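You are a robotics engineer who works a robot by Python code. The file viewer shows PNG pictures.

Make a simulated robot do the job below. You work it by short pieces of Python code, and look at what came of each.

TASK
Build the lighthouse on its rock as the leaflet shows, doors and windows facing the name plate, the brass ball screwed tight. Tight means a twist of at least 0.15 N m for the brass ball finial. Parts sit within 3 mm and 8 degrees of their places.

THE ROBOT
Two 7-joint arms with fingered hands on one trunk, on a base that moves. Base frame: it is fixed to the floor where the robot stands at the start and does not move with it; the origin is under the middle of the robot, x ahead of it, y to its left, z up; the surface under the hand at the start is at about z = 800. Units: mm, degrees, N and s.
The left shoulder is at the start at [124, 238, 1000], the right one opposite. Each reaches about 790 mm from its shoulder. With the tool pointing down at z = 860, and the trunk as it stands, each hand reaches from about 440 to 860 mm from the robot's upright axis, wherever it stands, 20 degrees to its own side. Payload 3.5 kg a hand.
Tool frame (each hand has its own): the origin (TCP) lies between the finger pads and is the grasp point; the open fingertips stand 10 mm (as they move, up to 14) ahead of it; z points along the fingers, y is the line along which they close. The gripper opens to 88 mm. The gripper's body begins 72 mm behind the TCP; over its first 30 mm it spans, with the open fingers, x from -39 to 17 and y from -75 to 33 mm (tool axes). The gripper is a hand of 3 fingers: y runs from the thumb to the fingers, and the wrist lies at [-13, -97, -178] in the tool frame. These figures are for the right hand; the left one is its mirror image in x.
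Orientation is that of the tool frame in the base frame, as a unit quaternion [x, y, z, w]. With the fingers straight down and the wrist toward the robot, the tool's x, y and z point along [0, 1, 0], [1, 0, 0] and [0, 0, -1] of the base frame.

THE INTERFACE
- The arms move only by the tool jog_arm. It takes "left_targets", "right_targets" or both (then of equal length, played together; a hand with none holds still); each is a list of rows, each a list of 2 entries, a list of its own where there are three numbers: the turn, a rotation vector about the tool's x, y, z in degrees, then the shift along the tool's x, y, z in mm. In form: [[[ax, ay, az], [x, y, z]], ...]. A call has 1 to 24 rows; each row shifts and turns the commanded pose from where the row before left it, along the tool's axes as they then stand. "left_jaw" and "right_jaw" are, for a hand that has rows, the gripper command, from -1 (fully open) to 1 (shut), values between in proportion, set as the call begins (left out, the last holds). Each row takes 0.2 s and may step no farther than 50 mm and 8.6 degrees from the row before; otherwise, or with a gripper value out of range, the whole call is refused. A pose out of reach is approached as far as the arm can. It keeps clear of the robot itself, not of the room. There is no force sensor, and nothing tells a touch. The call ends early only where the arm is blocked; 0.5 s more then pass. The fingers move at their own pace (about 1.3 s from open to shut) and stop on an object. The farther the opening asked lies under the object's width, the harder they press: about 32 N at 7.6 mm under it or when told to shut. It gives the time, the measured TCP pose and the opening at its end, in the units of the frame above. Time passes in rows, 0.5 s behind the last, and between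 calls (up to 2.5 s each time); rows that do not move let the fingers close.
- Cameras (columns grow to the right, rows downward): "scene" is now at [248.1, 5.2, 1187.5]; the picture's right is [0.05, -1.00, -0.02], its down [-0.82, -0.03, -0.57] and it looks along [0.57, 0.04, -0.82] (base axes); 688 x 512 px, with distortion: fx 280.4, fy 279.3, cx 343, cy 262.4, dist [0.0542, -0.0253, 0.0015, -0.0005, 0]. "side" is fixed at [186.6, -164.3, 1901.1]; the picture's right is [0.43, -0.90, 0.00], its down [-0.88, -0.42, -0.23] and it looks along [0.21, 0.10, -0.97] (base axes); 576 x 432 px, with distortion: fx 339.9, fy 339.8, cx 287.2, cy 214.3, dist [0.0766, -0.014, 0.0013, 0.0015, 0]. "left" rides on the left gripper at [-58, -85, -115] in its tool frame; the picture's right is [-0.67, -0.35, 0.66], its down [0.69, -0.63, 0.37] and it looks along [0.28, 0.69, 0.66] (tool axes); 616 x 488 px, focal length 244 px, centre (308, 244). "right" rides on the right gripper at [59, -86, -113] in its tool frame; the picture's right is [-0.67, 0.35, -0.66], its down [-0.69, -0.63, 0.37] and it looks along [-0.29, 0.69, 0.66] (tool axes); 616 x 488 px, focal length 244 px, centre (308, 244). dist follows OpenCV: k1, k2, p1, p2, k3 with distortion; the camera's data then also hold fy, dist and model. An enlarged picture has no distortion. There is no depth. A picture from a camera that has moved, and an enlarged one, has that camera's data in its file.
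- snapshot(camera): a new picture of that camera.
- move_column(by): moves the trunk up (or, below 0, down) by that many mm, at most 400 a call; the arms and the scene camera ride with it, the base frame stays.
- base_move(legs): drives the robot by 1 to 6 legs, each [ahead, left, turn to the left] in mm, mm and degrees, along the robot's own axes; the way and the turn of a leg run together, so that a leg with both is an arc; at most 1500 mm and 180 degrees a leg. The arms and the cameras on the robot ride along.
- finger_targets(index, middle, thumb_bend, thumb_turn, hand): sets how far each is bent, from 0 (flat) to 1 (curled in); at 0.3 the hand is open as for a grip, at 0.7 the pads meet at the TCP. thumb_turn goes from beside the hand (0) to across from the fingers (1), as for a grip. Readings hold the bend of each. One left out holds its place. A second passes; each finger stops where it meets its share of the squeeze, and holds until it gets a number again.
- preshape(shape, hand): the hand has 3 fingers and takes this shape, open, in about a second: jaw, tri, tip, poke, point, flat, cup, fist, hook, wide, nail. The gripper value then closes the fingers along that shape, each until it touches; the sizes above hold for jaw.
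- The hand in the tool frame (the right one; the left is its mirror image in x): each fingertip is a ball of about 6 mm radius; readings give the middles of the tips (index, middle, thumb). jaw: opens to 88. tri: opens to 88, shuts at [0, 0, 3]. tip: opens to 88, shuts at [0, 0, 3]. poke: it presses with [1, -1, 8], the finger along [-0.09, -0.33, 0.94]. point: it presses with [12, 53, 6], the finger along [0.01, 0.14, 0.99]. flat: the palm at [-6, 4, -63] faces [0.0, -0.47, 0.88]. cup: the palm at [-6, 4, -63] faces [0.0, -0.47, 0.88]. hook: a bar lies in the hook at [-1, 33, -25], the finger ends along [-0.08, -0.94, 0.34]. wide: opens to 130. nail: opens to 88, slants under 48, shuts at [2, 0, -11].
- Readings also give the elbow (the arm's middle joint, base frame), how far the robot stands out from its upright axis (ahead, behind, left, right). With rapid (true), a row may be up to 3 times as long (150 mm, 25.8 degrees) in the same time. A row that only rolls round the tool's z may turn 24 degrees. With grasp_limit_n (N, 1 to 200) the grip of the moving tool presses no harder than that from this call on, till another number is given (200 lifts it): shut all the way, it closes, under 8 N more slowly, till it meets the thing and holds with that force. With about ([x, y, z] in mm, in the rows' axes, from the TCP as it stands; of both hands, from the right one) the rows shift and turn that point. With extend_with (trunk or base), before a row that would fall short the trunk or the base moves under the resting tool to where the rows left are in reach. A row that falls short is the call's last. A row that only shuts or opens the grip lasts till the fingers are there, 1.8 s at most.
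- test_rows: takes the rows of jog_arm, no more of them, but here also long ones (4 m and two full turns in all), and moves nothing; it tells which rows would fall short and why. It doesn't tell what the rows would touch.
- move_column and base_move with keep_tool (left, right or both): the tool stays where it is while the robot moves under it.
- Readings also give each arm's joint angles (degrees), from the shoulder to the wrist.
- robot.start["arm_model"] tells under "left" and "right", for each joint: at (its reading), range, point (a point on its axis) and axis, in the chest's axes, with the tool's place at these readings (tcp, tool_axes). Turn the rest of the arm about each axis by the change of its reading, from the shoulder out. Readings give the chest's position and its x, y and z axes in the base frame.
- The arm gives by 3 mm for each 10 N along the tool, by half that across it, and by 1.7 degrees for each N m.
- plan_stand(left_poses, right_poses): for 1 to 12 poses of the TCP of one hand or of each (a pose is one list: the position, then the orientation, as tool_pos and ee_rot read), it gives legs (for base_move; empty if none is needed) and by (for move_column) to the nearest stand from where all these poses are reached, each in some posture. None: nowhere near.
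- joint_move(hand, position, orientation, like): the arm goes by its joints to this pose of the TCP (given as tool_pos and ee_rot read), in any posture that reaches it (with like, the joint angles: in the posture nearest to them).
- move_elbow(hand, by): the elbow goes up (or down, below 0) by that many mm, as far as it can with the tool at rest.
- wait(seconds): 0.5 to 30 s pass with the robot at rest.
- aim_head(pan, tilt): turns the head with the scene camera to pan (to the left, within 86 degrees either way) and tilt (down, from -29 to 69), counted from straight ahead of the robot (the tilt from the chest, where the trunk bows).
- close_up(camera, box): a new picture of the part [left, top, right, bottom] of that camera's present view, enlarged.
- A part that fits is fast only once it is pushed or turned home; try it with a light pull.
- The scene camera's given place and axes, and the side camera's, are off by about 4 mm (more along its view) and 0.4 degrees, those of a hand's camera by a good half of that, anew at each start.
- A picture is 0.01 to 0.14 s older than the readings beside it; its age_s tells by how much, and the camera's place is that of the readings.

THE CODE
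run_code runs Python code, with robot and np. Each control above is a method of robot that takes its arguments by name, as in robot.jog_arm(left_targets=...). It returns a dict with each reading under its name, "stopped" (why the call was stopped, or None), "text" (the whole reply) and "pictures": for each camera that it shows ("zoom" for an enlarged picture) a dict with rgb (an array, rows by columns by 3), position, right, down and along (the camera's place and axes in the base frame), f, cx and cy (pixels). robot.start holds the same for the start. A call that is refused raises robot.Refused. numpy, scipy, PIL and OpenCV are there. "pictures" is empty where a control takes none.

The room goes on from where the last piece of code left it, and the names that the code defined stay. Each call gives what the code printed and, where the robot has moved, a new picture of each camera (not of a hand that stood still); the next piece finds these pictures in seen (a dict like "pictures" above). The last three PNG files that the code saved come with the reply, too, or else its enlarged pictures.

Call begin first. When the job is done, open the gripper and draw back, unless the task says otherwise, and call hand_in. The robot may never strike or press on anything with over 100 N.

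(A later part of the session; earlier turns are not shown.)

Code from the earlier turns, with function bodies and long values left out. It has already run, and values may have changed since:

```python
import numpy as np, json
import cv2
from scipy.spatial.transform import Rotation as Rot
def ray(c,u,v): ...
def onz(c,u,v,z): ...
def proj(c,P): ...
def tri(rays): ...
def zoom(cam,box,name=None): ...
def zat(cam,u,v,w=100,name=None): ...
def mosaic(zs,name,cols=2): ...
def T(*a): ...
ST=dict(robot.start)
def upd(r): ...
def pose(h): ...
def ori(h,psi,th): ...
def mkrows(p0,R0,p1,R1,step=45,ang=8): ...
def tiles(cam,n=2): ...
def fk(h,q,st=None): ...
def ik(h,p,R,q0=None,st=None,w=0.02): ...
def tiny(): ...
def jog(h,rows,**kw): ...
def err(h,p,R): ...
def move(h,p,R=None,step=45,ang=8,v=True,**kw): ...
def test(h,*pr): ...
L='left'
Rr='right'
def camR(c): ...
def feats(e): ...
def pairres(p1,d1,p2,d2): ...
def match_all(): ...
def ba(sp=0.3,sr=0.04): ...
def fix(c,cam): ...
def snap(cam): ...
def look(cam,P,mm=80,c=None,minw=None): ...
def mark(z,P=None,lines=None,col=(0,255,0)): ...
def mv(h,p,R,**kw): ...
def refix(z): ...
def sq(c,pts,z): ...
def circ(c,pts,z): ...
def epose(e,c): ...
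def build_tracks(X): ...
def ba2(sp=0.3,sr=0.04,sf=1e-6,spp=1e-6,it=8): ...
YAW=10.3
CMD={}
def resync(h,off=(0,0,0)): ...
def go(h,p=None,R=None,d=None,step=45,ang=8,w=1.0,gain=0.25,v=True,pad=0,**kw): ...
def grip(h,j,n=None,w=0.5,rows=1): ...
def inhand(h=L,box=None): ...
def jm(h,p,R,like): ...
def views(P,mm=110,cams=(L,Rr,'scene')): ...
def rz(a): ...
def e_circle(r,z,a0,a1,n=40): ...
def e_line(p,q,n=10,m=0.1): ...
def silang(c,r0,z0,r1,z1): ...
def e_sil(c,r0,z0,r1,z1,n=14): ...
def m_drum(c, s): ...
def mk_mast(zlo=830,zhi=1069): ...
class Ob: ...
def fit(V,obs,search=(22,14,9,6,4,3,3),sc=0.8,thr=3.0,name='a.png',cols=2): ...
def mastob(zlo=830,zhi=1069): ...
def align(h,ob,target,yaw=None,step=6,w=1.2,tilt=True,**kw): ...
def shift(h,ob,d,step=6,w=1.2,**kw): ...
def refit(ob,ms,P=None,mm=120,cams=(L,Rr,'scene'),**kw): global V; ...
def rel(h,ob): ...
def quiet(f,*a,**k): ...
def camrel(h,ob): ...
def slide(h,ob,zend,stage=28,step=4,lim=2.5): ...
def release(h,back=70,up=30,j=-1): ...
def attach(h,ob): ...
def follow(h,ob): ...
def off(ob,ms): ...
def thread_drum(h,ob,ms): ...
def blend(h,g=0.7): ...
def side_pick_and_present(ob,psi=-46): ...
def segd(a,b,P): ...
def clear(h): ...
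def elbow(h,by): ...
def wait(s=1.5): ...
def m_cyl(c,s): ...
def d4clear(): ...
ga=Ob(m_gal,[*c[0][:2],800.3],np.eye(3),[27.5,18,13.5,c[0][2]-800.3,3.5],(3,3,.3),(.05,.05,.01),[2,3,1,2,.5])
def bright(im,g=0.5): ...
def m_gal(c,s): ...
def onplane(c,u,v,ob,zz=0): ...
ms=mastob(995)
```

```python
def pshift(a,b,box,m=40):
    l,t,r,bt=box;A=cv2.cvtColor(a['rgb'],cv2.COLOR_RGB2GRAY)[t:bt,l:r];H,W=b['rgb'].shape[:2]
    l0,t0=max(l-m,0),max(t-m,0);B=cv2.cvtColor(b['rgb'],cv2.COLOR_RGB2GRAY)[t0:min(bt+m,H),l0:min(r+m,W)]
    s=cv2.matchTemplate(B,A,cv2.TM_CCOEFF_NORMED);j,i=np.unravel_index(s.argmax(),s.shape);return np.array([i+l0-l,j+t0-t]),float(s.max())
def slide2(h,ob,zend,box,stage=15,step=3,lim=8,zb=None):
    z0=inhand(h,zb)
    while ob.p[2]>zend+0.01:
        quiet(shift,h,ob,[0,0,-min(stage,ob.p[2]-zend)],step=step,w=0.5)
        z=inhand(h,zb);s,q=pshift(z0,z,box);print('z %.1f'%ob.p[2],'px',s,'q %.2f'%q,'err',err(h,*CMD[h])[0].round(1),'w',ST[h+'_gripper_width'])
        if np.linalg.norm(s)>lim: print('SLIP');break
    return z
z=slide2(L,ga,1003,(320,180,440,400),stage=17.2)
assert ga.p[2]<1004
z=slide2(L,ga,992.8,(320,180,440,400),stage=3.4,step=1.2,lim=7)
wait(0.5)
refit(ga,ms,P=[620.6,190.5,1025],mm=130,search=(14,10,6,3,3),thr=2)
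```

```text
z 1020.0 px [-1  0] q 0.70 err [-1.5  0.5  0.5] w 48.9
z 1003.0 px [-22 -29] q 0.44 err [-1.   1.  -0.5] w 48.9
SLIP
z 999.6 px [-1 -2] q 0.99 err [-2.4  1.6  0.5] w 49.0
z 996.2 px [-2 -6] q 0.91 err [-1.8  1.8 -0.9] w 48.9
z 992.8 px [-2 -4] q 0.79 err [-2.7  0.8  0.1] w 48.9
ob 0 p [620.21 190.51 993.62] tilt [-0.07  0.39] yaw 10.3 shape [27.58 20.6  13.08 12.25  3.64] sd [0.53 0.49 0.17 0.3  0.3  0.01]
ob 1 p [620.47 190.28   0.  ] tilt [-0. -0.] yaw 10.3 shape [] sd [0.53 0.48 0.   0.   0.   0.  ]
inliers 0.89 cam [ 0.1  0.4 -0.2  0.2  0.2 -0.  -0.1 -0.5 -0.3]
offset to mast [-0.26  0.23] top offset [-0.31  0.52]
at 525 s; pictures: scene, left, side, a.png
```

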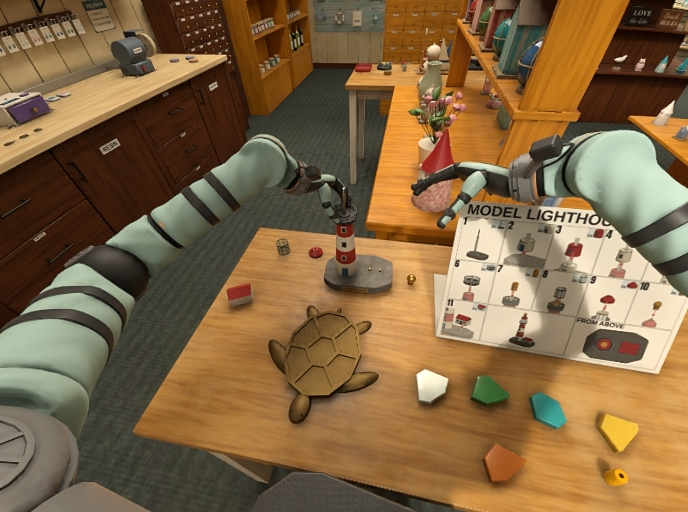

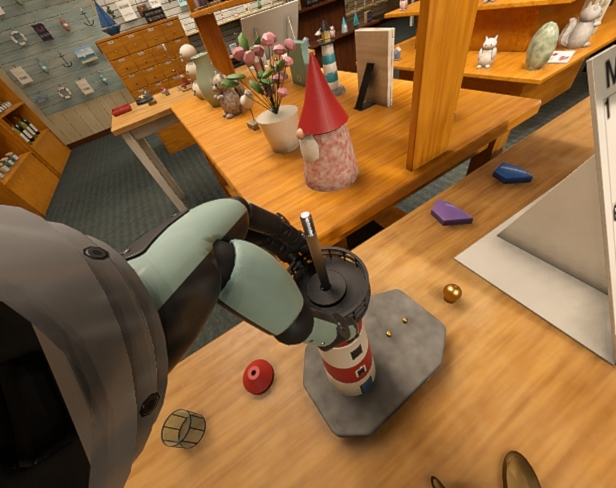

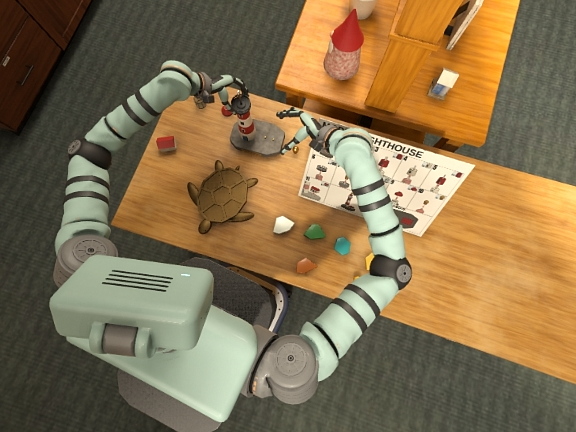

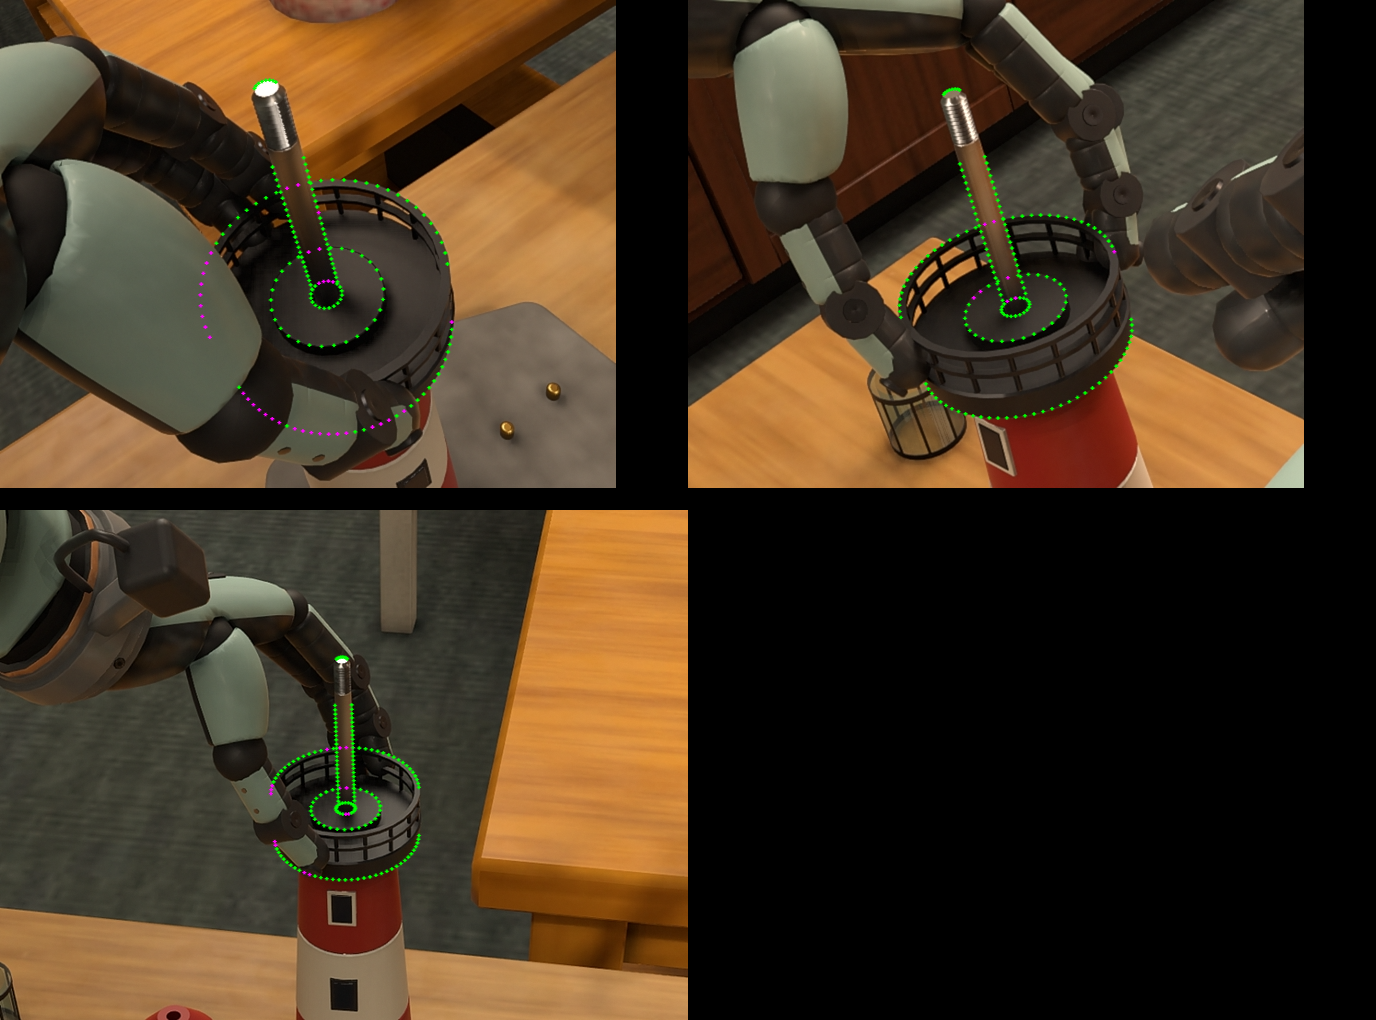

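```python
release(L,back=70,up=45)
go(L,[545,360,1115],ori(L,-115,35),step=30);clear(L)
blend(Rr,1)
go(Rr,[440,-120,1100],ori(Rr,100,55),step=30);clear(Rr)
upd(robot.aim_head(pan=-15,tilt=48));wait(1)
V=[look('scene',[324,-338,815],100),look(Rr,[324,-338,815],100),look(L,[620.6,190.5,1025],130)];mosaic(V,'a.png')
test(Rr,([390,-300,980],ori(Rr,95,60)),([324,-338,860],ori(Rr,95,60)),([324,-338,822],ori(Rr,95,60)))
```

```text
grip 81.2 [[-4.8, 47.7, 3.4], [9.9, 50.0, 4.2], [0.7, -49.2, 1.2]] [620.4, 192.8, 1009.6]
left at [624.5, 263.3, 1053.5] err [-2.6  1.5 -0.6] [-0.1  0.2  0. ] q [ 59.  59. -27.  80. 105. -77.  51.] elb [ 269.  450. 1120.] w 81.2
left at [545.1, 362.3, 1116.4] err [0.1 2.3 1.4] [-0.2  0.  -0.1] q [  57.   63.  -12.   54.  157. -114.   36.] elb [ 252.  465. 1127.] w 81.2
  to mast: forearm 381 hand 243 cam 322 leaflet corner 420 wrist [ 522.  543. 1207.]
right at [442.6, -118.1, 1099.9] err [ 2.6  1.9 -0.1] [0.  0.1 0.1] q [ 66.  78. -42. 129.  97. -62.  90.] elb [ 227. -493. 1188.] w 87.9
  to mast: forearm 525 hand 399 cam 449 leaflet corner 224 wrist [ 367. -246. 1238.]
every row is in reach
right fingertips at the last pose, as now bent (base frame): [[373.0, -329.0, 822.0], [375.0, -340.0, 814.0], [274.0, -342.0, 820.0]]
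at 544 s; pictures: scene, right, left, side, a.png
```

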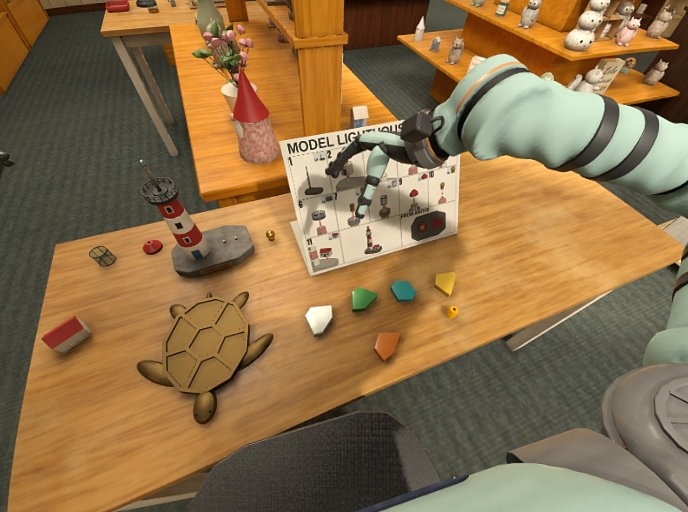

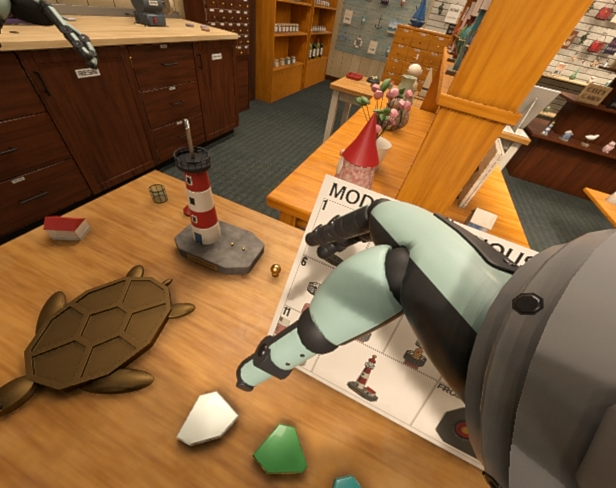

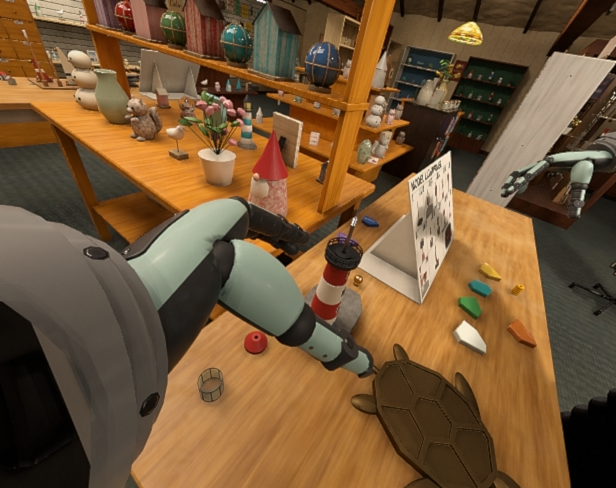

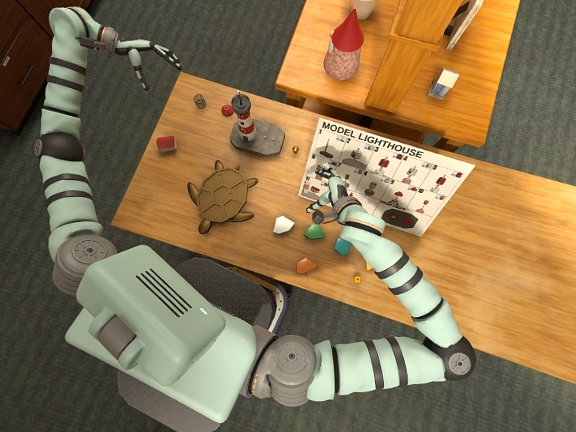

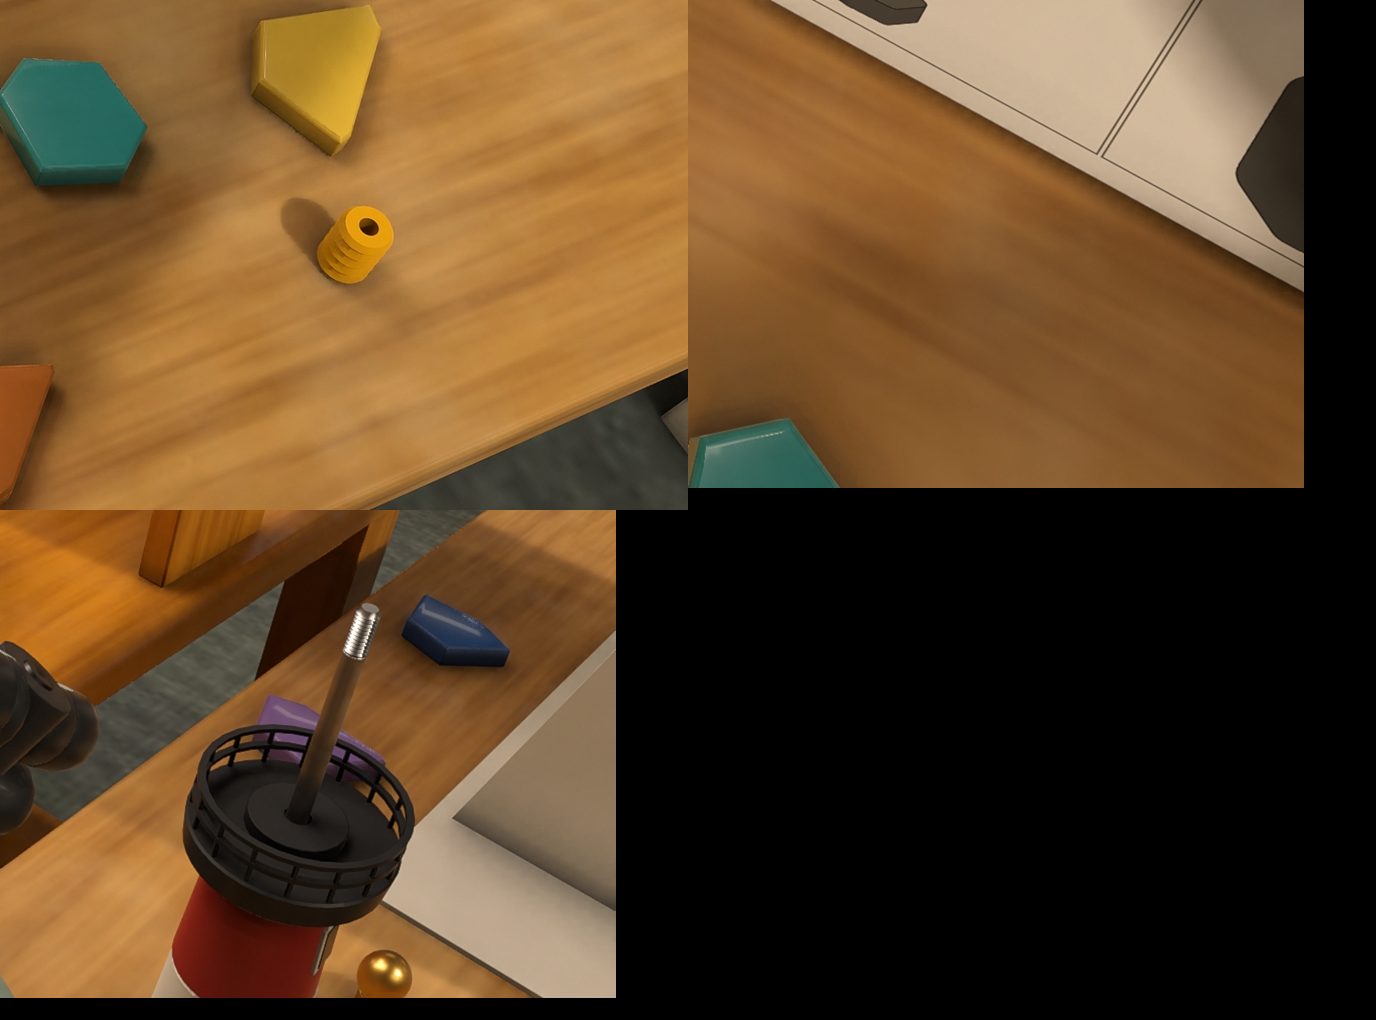

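```python
print(onz(V[0],369,227,828),onz(V[0],345,258,802),onz(V[0],335,153,800))
elbow(Rr,-110)
R=ori(Rr,100,62)
go(Rr,[380,-290,980],R,step=30,right_jaw=-0.1)
if ST['right_elbow'][2]>1120: elbow(Rr,-80)
go(Rr,[326,-352,875],R,step=25);blend(Rr)
V=views([326,-338,815],70,(Rr,'scene'));mosaic(V,'a.png')
```

```text
[ 328.82 -343.8   828.  ] [ 328.79 -343.93  802.  ] [ 371.92 -362.46  800.  ]
elbow [250.6, -453.6, 1078.9] [48.9, 55.7, -15.0, 127.6, 100.7, -93.8, 94.4] [1.95 1.62 0.33]
right at [380.6, -291.2, 979.1] err [ 0.6 -1.2 -0.9] [0.1 0.3 0. ] q [  1.  56.  18. 129. 105. -90.  54.] elb [  60. -496. 1005.] w 49.8
right at [325.1, -353.6, 875.2] err [-0.9 -1.6  0.2] [ 0.2  0.3 -0.1] q [-15.  40.  25. 122. 104. -88.  26.] elb [ -30. -442.  959.] w 49.8
at 556 s; pictures: scene, right, side, a.png
```

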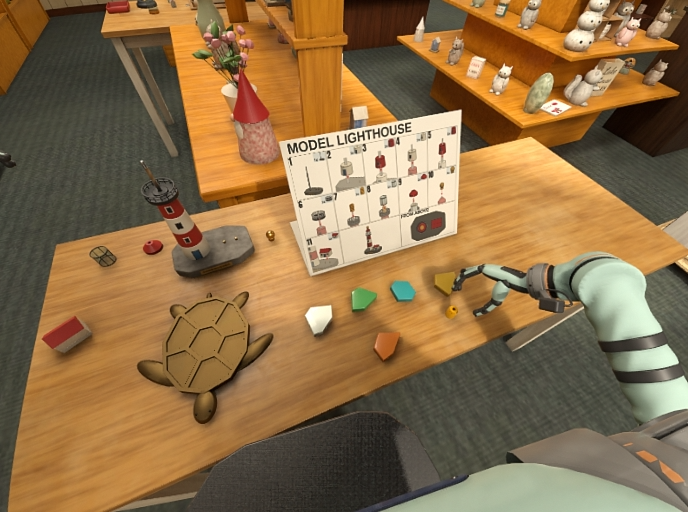

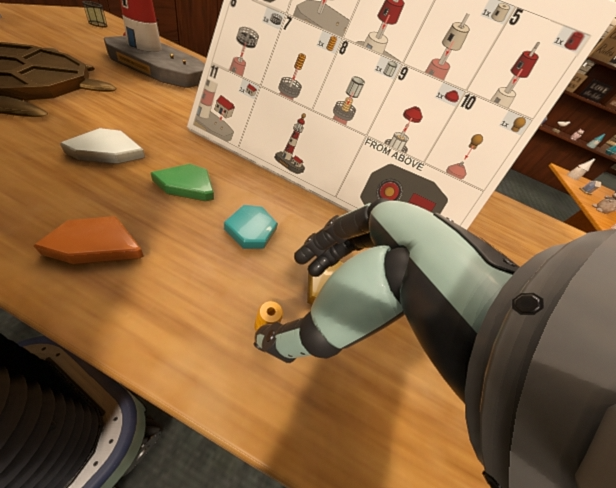

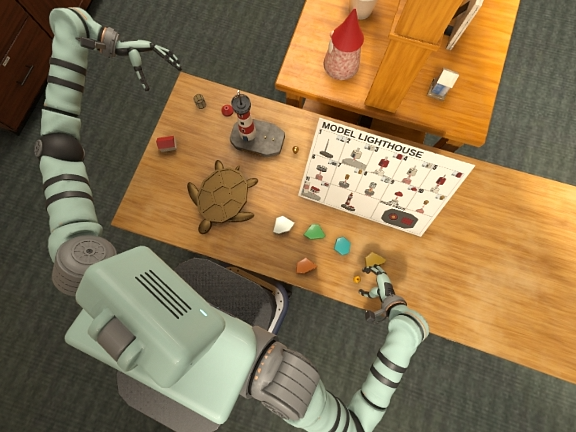

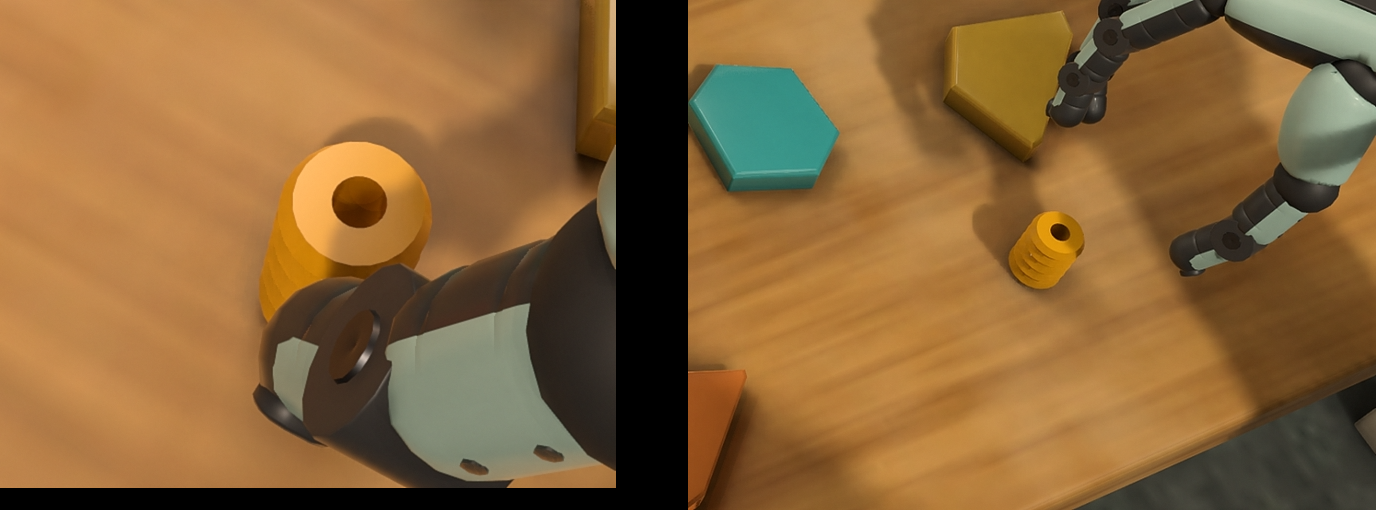

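```python
c=T((V[0],359,202),(V[1],1059.5-688,232));print(c)
def m_lens(c,s):
    r,h,rt,rh=s;a,b=silang(c,r,0,r,h) if np.hypot(c[0],c[1])>r+1 else (0,0);E=e_sil(c,r-0.15,3,r-0.15,h-3,14) if b else []
    E.append(e_circle(r,2.7,a-b,a+b,20));E.append(e_circle(rt,h,0,2*np.pi,36));E.append(e_circle(rh,h,0,2*np.pi,20));return E
le=Ob(m_lens,[*c[0][:2],800.3],np.eye(3),[10,c[0][2]-800.3,8,3.4],(2,2,.3),(.05,.05,.01),[1,2,1,.4])
fit(V,[le],sc=0.6,search=(10,7,5,3,3),thr=2)
```

```text
(array([ 327.98, -342.  ,  830.58]), array([0., 0.]))
ob 0 p [ 328.09 -342.27  800.38] tilt [-0.  0.] yaw 0.0 shape [ 9.96 29.63  8.47  3.49] sd [0.46 0.45 0.29 0.05 0.05 0.01]
inliers 0.90 cam [-0.  -0.3 -0.2  0.   0.3 -0.1]
at 556 s; pictures: a.png
```

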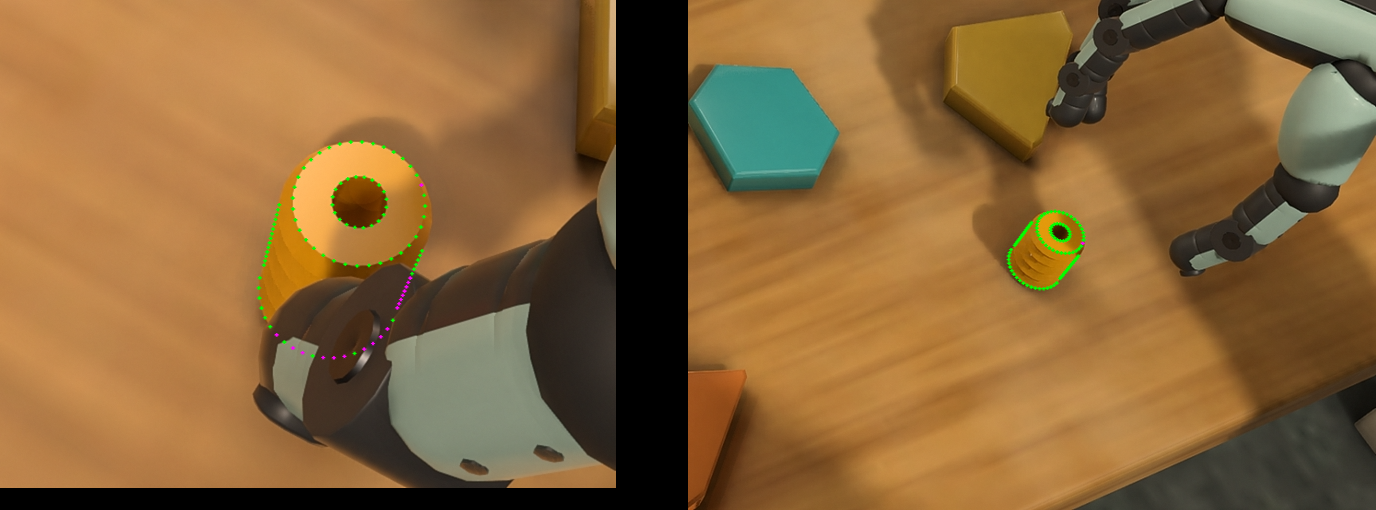

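```python
print(ST['right_fingertips'])
R=ori(Rr,100,70);GPr=np.array([-1.4,-1.5,3]);G=np.r_[le.p[:2],821.8]-R@GPr
go(Rr,G+[0,0,30],R,step=15,right_jaw=0.05);blend(Rr);print(ST['right_fingertips'])
go(Rr,G,step=8)
RB=[616-410,200,616-250,327];h0=inhand(Rr,RB)
grip(Rr,1,8,w=1.5);attach(Rr,le)
go(Rr,d=[0,0,15],step=5);h1=inhand(Rr,RB);print(ST['right_fingertips'])
mosaic([h0,h1],'a.png')
```

```text
[[4.9, 30.2, 4.5], [-9.0, 29.6, 2.9], [-0.2, -30.9, 2.7]]
right at [332.4, -341.9, 853.4] err [ 2.9 -0.2 -1.7] [-0.2  0.1 -0.1] q [-14.  36.  21. 126.  90. -88.  27.] elb [ -29. -424.  940.] w 41.3
[[4.5, 26.6, 4.0], [-8.7, 26.7, 2.5], [-0.3, -26.8, 2.8]]
right at [328.2, -341.8, 825.9] err [-1.3 -0.1  0.8] [-0.  0. -0.] q [-15.  33.  19. 123.  87. -85.  21.] elb [ -38. -410.  931.] w 41.3
grip 9.4 [[4.5, 7.1, 3.3], [-9.4, 11.0, 2.8], [-0.7, -14.3, 2.6]] [328.4, -341.4, 826.6]
right at [328.5, -340.6, 841.5] err [-0.7  1.1  1.2] [0.1 0.1 0.1] q [-15.  34.  20. 125.  89. -87.  24.] elb [ -34. -416.  933.] w 9.3
[[5.5, 7.1, 3.5], [-8.8, 10.7, 3.0], [-0.7, -14.3, 2.6]]
at 568 s; pictures: scene, right, side, a.png
```

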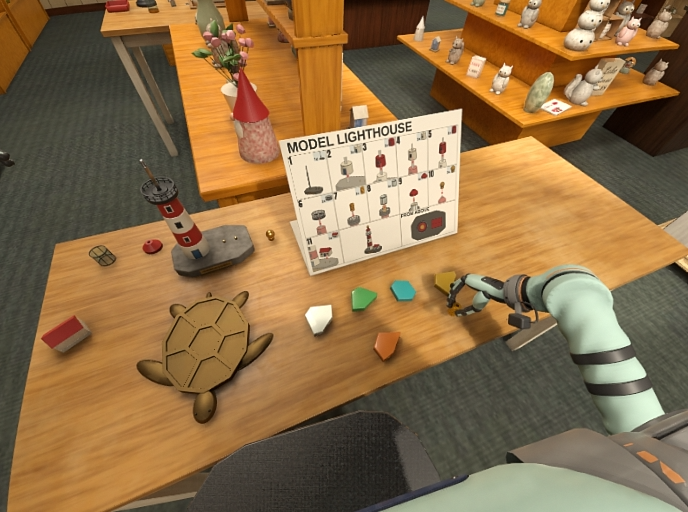

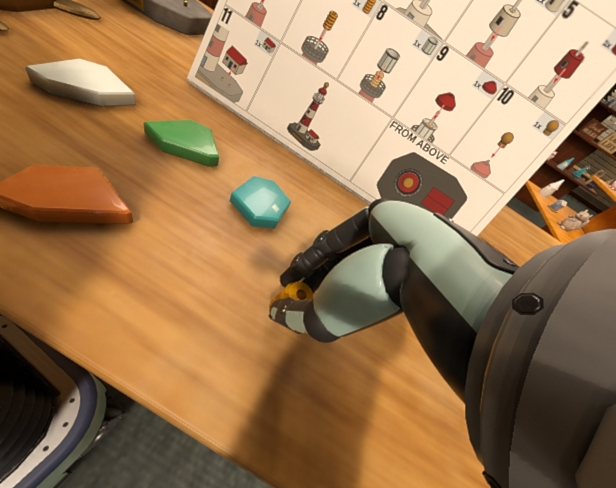

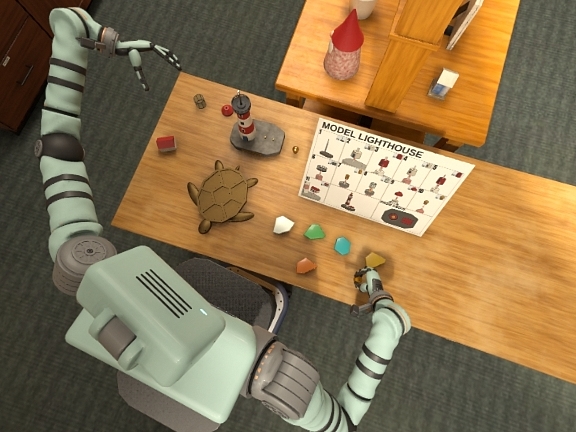

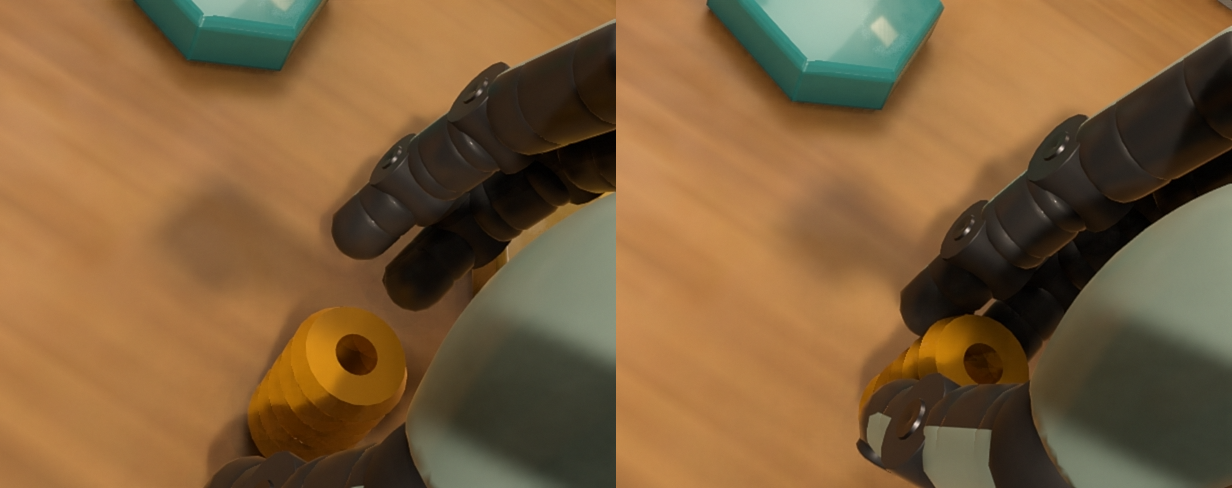

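```python
R=ori(Rr,95,70)
go(Rr,[370,-280,980],R,step=30,w=0);go(Rr,[450,-60,1100],R,step=35,w=0);clear(Rr)
upd(robot.aim_head(pan=18,tilt=40))
go(Rr,[540,110,1125],R,step=35,w=0);clear(Rr)
go(Rr,np.r_[620.6,190.5,1090]-R@le.hp,R,step=22,w=1.5);clear(Rr);blend(Rr)
follow(Rr,le);le.pr[:]=[3,3,3,6,6,.01,.1,.3,.1,.1];ms=mastob(1015)
refit(le,ms,P=[620.6,190.5,1085],mm=90,search=(30,20,12,8,5,3,3),thr=2)
```

```text
right at [367.6, -278.4, 982.9] err [-2.4  1.6  2.9] [-0.2 -0.1 -0.1] q [  2.  56.  16. 139.  96. -97.  69.] elb [  64. -492. 1002.] w 9.4
right at [445.2, -56.5, 1099.6] err [-4.8  3.5 -0.4] [ 0.1 -0.1  0.2] q [  69.   46.  -34.  127.   98. -117.  119.] elb [ 321. -387. 1122.] w 9.4
  to mast: forearm 455 hand 338 cam 379 leaflet corner 208 wrist [ 355. -138. 1262.]
right at [537.6, 114.1, 1126.5] err [-2.4  4.1  1.5] [ 0.1 -0.1  0.2] q [  88.   16.  -41.   85.   82. -109.  107.] elb [ 365. -209. 1157.] w 9.4
  to mast: forearm 305 hand 167 cam 243 leaflet corner 203 wrist [ 447.   32. 1289.]
right at [620.4, 196.1, 1118.0] err [-0.5  4.9  1.8] [ 0.1 -0.1  0.2] q [106.  -4. -40.  29.  71. -80.  76.] elb [ 328.  -84. 1217.] w 10.0
  to mast: forearm 220 hand 83 cam 175 leaflet corner 244 wrist [ 530.  114. 1281.]
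ob 0 p [ 619.95  195.2  1092.23] tilt [-1.78  4.25] yaw -4.7 shape [ 9.94 29.84  8.47  3.5 ] sd [0.54 0.51 0.19 0.34 0.4  0.01]
ob 1 p [620.62 190.06   0.  ] tilt [-0.  0.] yaw 10.3 shape [] sd [0.53 0.5  0.   0.   0.   0.  ]
inliers 0.62 cam [ 0.7  0.5 -0.3 -0.6  0.2 -0.   0.1 -0.7 -0.2]
offset to mast [-0.67  5.13] top offset [-1.97  8.25]
at 582 s; pictures: scene, right, side, a.png
```

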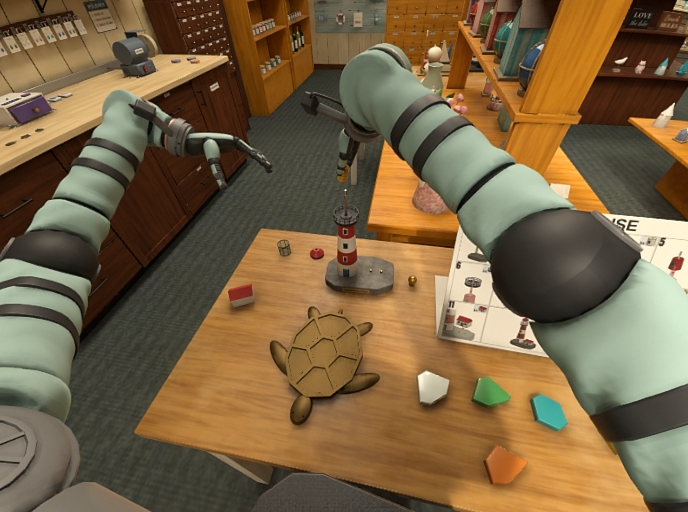

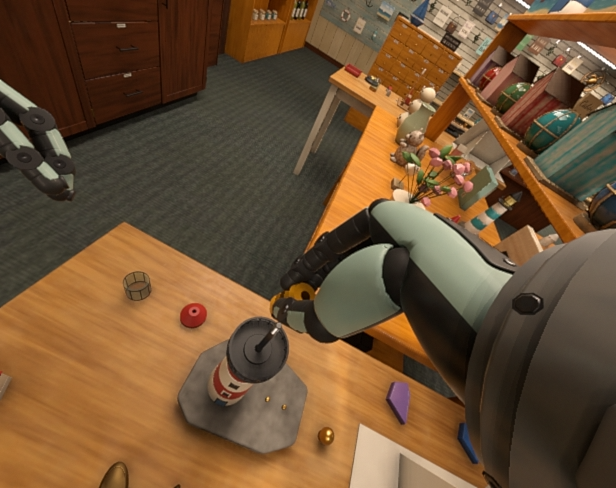

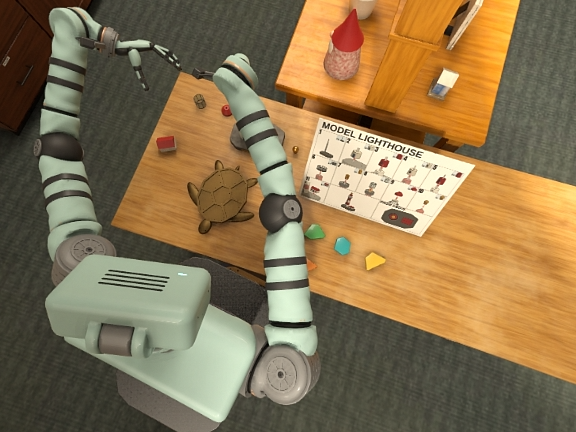

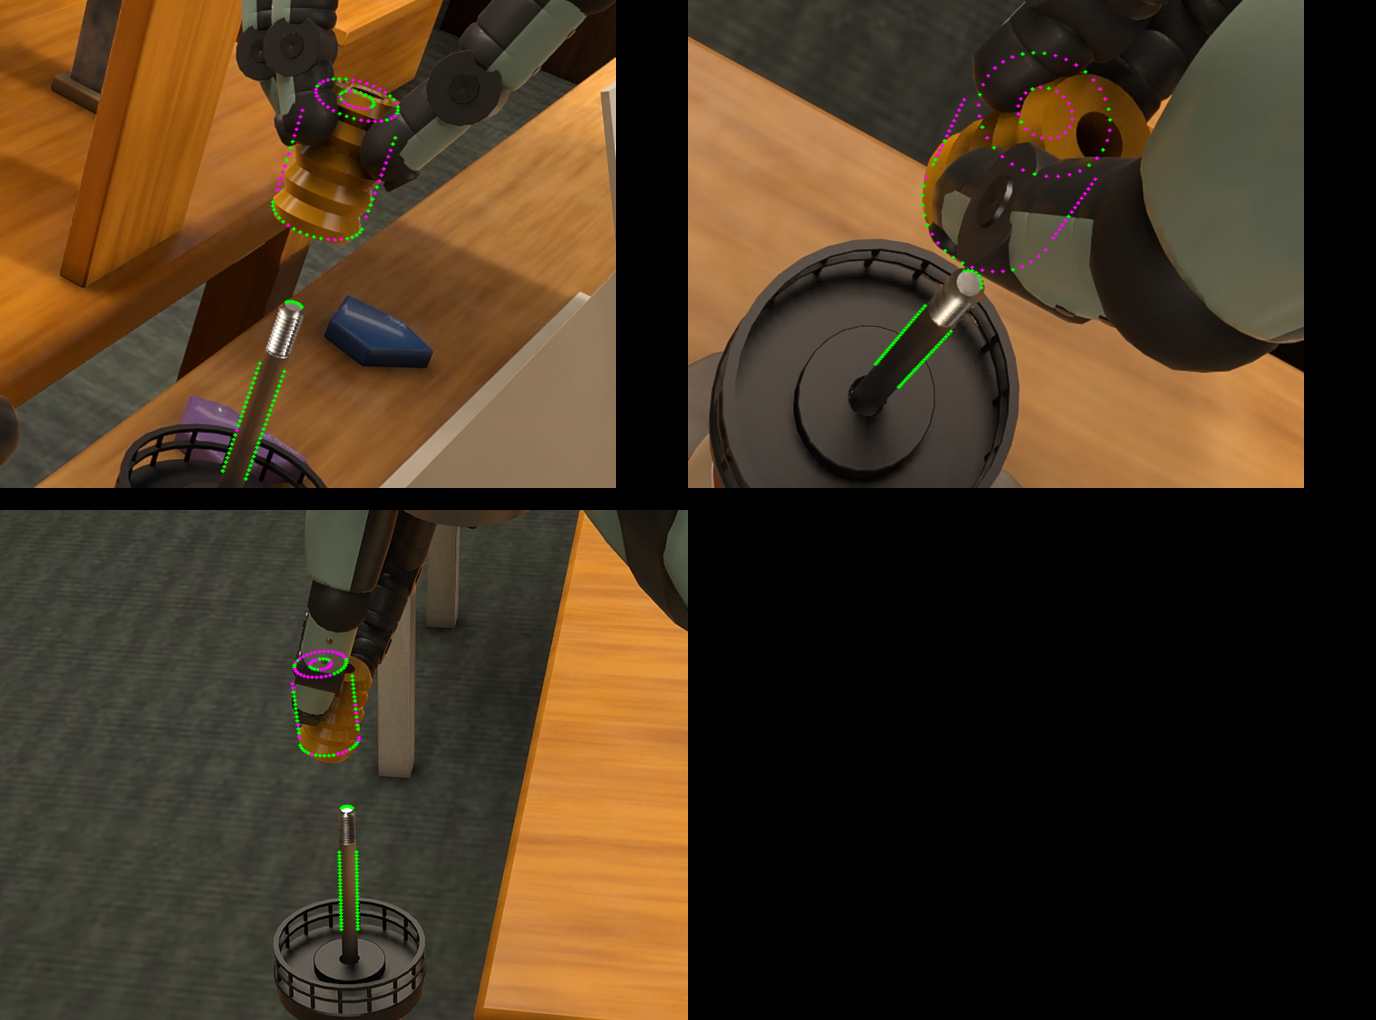

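```python
top=T((V[0],366,96),(V[1],1100-688,134));print(top)
zt_=-pose(Rr)[1][:,2];print(zt_)
le.R=Rot.align_vectors([zt_],[[0,0,1]])[0].as_matrix();le.p=top[0]-29.7*zt_;le.pr[:]=[2,2,2,5,5,.01,.05,.1,.05,.05]
fit(V,[le,ms],search=(12,8,5,3,3),thr=2);attach(Rr,le);print(le.hp,le.hR[:,2])
```

```text
(array([ 620.99,  189.8 , 1121.39]), array([1., 1.]))
[ 0.03 -0.34  0.94]
ob 0 p [ 619.38  197.11 1092.21] tilt [  2.52 -13.64] yaw 0.1 shape [ 9.94 29.85  8.49  3.5 ] sd [0.53 0.49 0.16 0.22 0.34 0.01]
ob 1 p [620.48 190.16   0.  ] tilt [-0.  0.] yaw 10.3 shape [] sd [0.52 0.48 0.   0.   0.   0.  ]
inliers 0.74 cam [ 0.5  0.8 -0.2 -0.4  0.3 -0.9 -0.  -0.6 -0.1]
[-7.81 -0.96 24.6 ] [ 0.11  0.02 -0.99]
at 582 s; pictures: a.png
```

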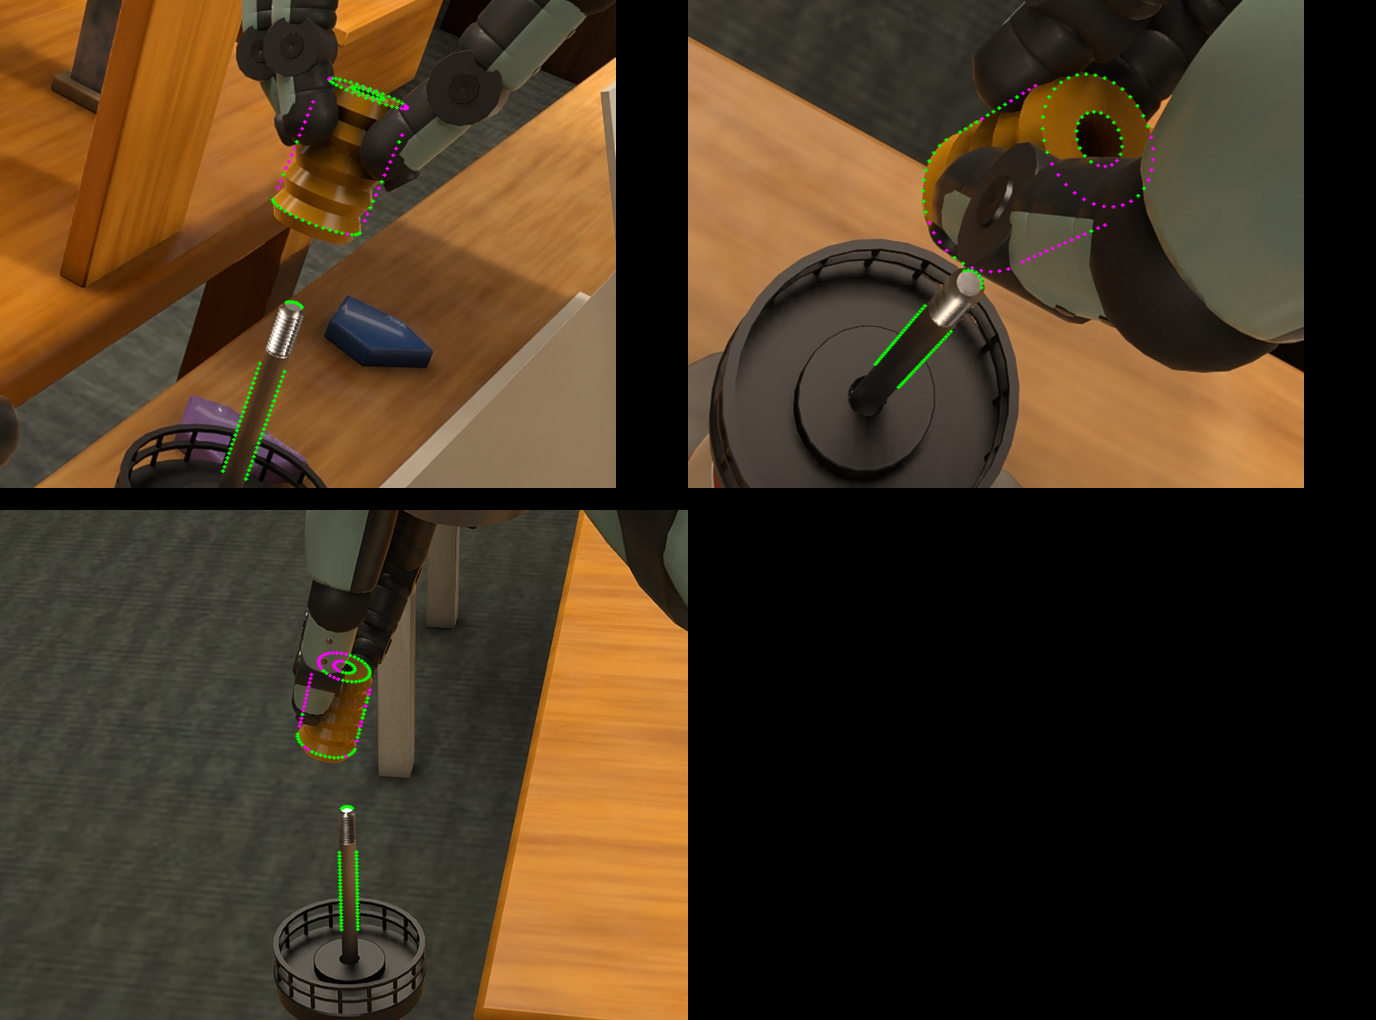

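```python
go(Rr,[530,80,1120],R,step=25,w=0)
R=ori(Rr,110,83.6)
go(Rr,[520,25,980],R,step=25,w=0);clear(Rr)
go(Rr,np.r_[535,20,825]-R@le.hp,R,step=25,w=1.5);clear(Rr);blend(Rr)
follow(Rr,le);le.pr[:]=[2,2,2,4,4,.01,.05,.1,.05,.05]
V=views(le.p+[0,0,12],80,(L,Rr,'scene'));fit(V,[le],search=(14,9,6,3,3),thr=2)
```

```text
right at [527.8, 78.6, 1121.0] err [-2.2 -1.4  1. ] [ 0.1 -0.1  0.2] q [  86.   24.  -42.   93.   86. -110.  110.] elb [ 368. -248. 1153.] w 10.9
right at [519.0, 23.2, 982.4] err [-1.  -1.8  2.4] [ 0.   0.  -0.2] q [  69.   28.  -48.  101.   74. -100.   85.] elb [ 336. -300. 1069.] w 10.9
  to mast: forearm 301 hand 216 cam 251 leaflet corner 159 wrist [ 439.  -41. 1158.]
right at [531.6, 24.2, 851.7] err [-2.6 -0.9  1.4] [ 0.   0.  -0.2] q [ 57.  24. -54.  90.  54. -80.  74.] elb [ 307. -293. 1006.] w 11.1
  to mast: forearm 286 hand 208 cam 240 leaflet corner 192 wrist [ 452.  -40. 1027.]
ob 0 p [531.3   19.46 826.06] tilt [ 2.69 -3.39] yaw 14.3 shape [ 9.93 29.85  8.48  3.5 ] sd [0.53 0.52 0.68 0.24 0.36 0.01]
inliers 0.62 cam [-0.   0.3 -0.2  0.1 -0.5  0.2  0.1  0.2  0.1]
at 594 s; pictures: scene, right, side, a.png
```

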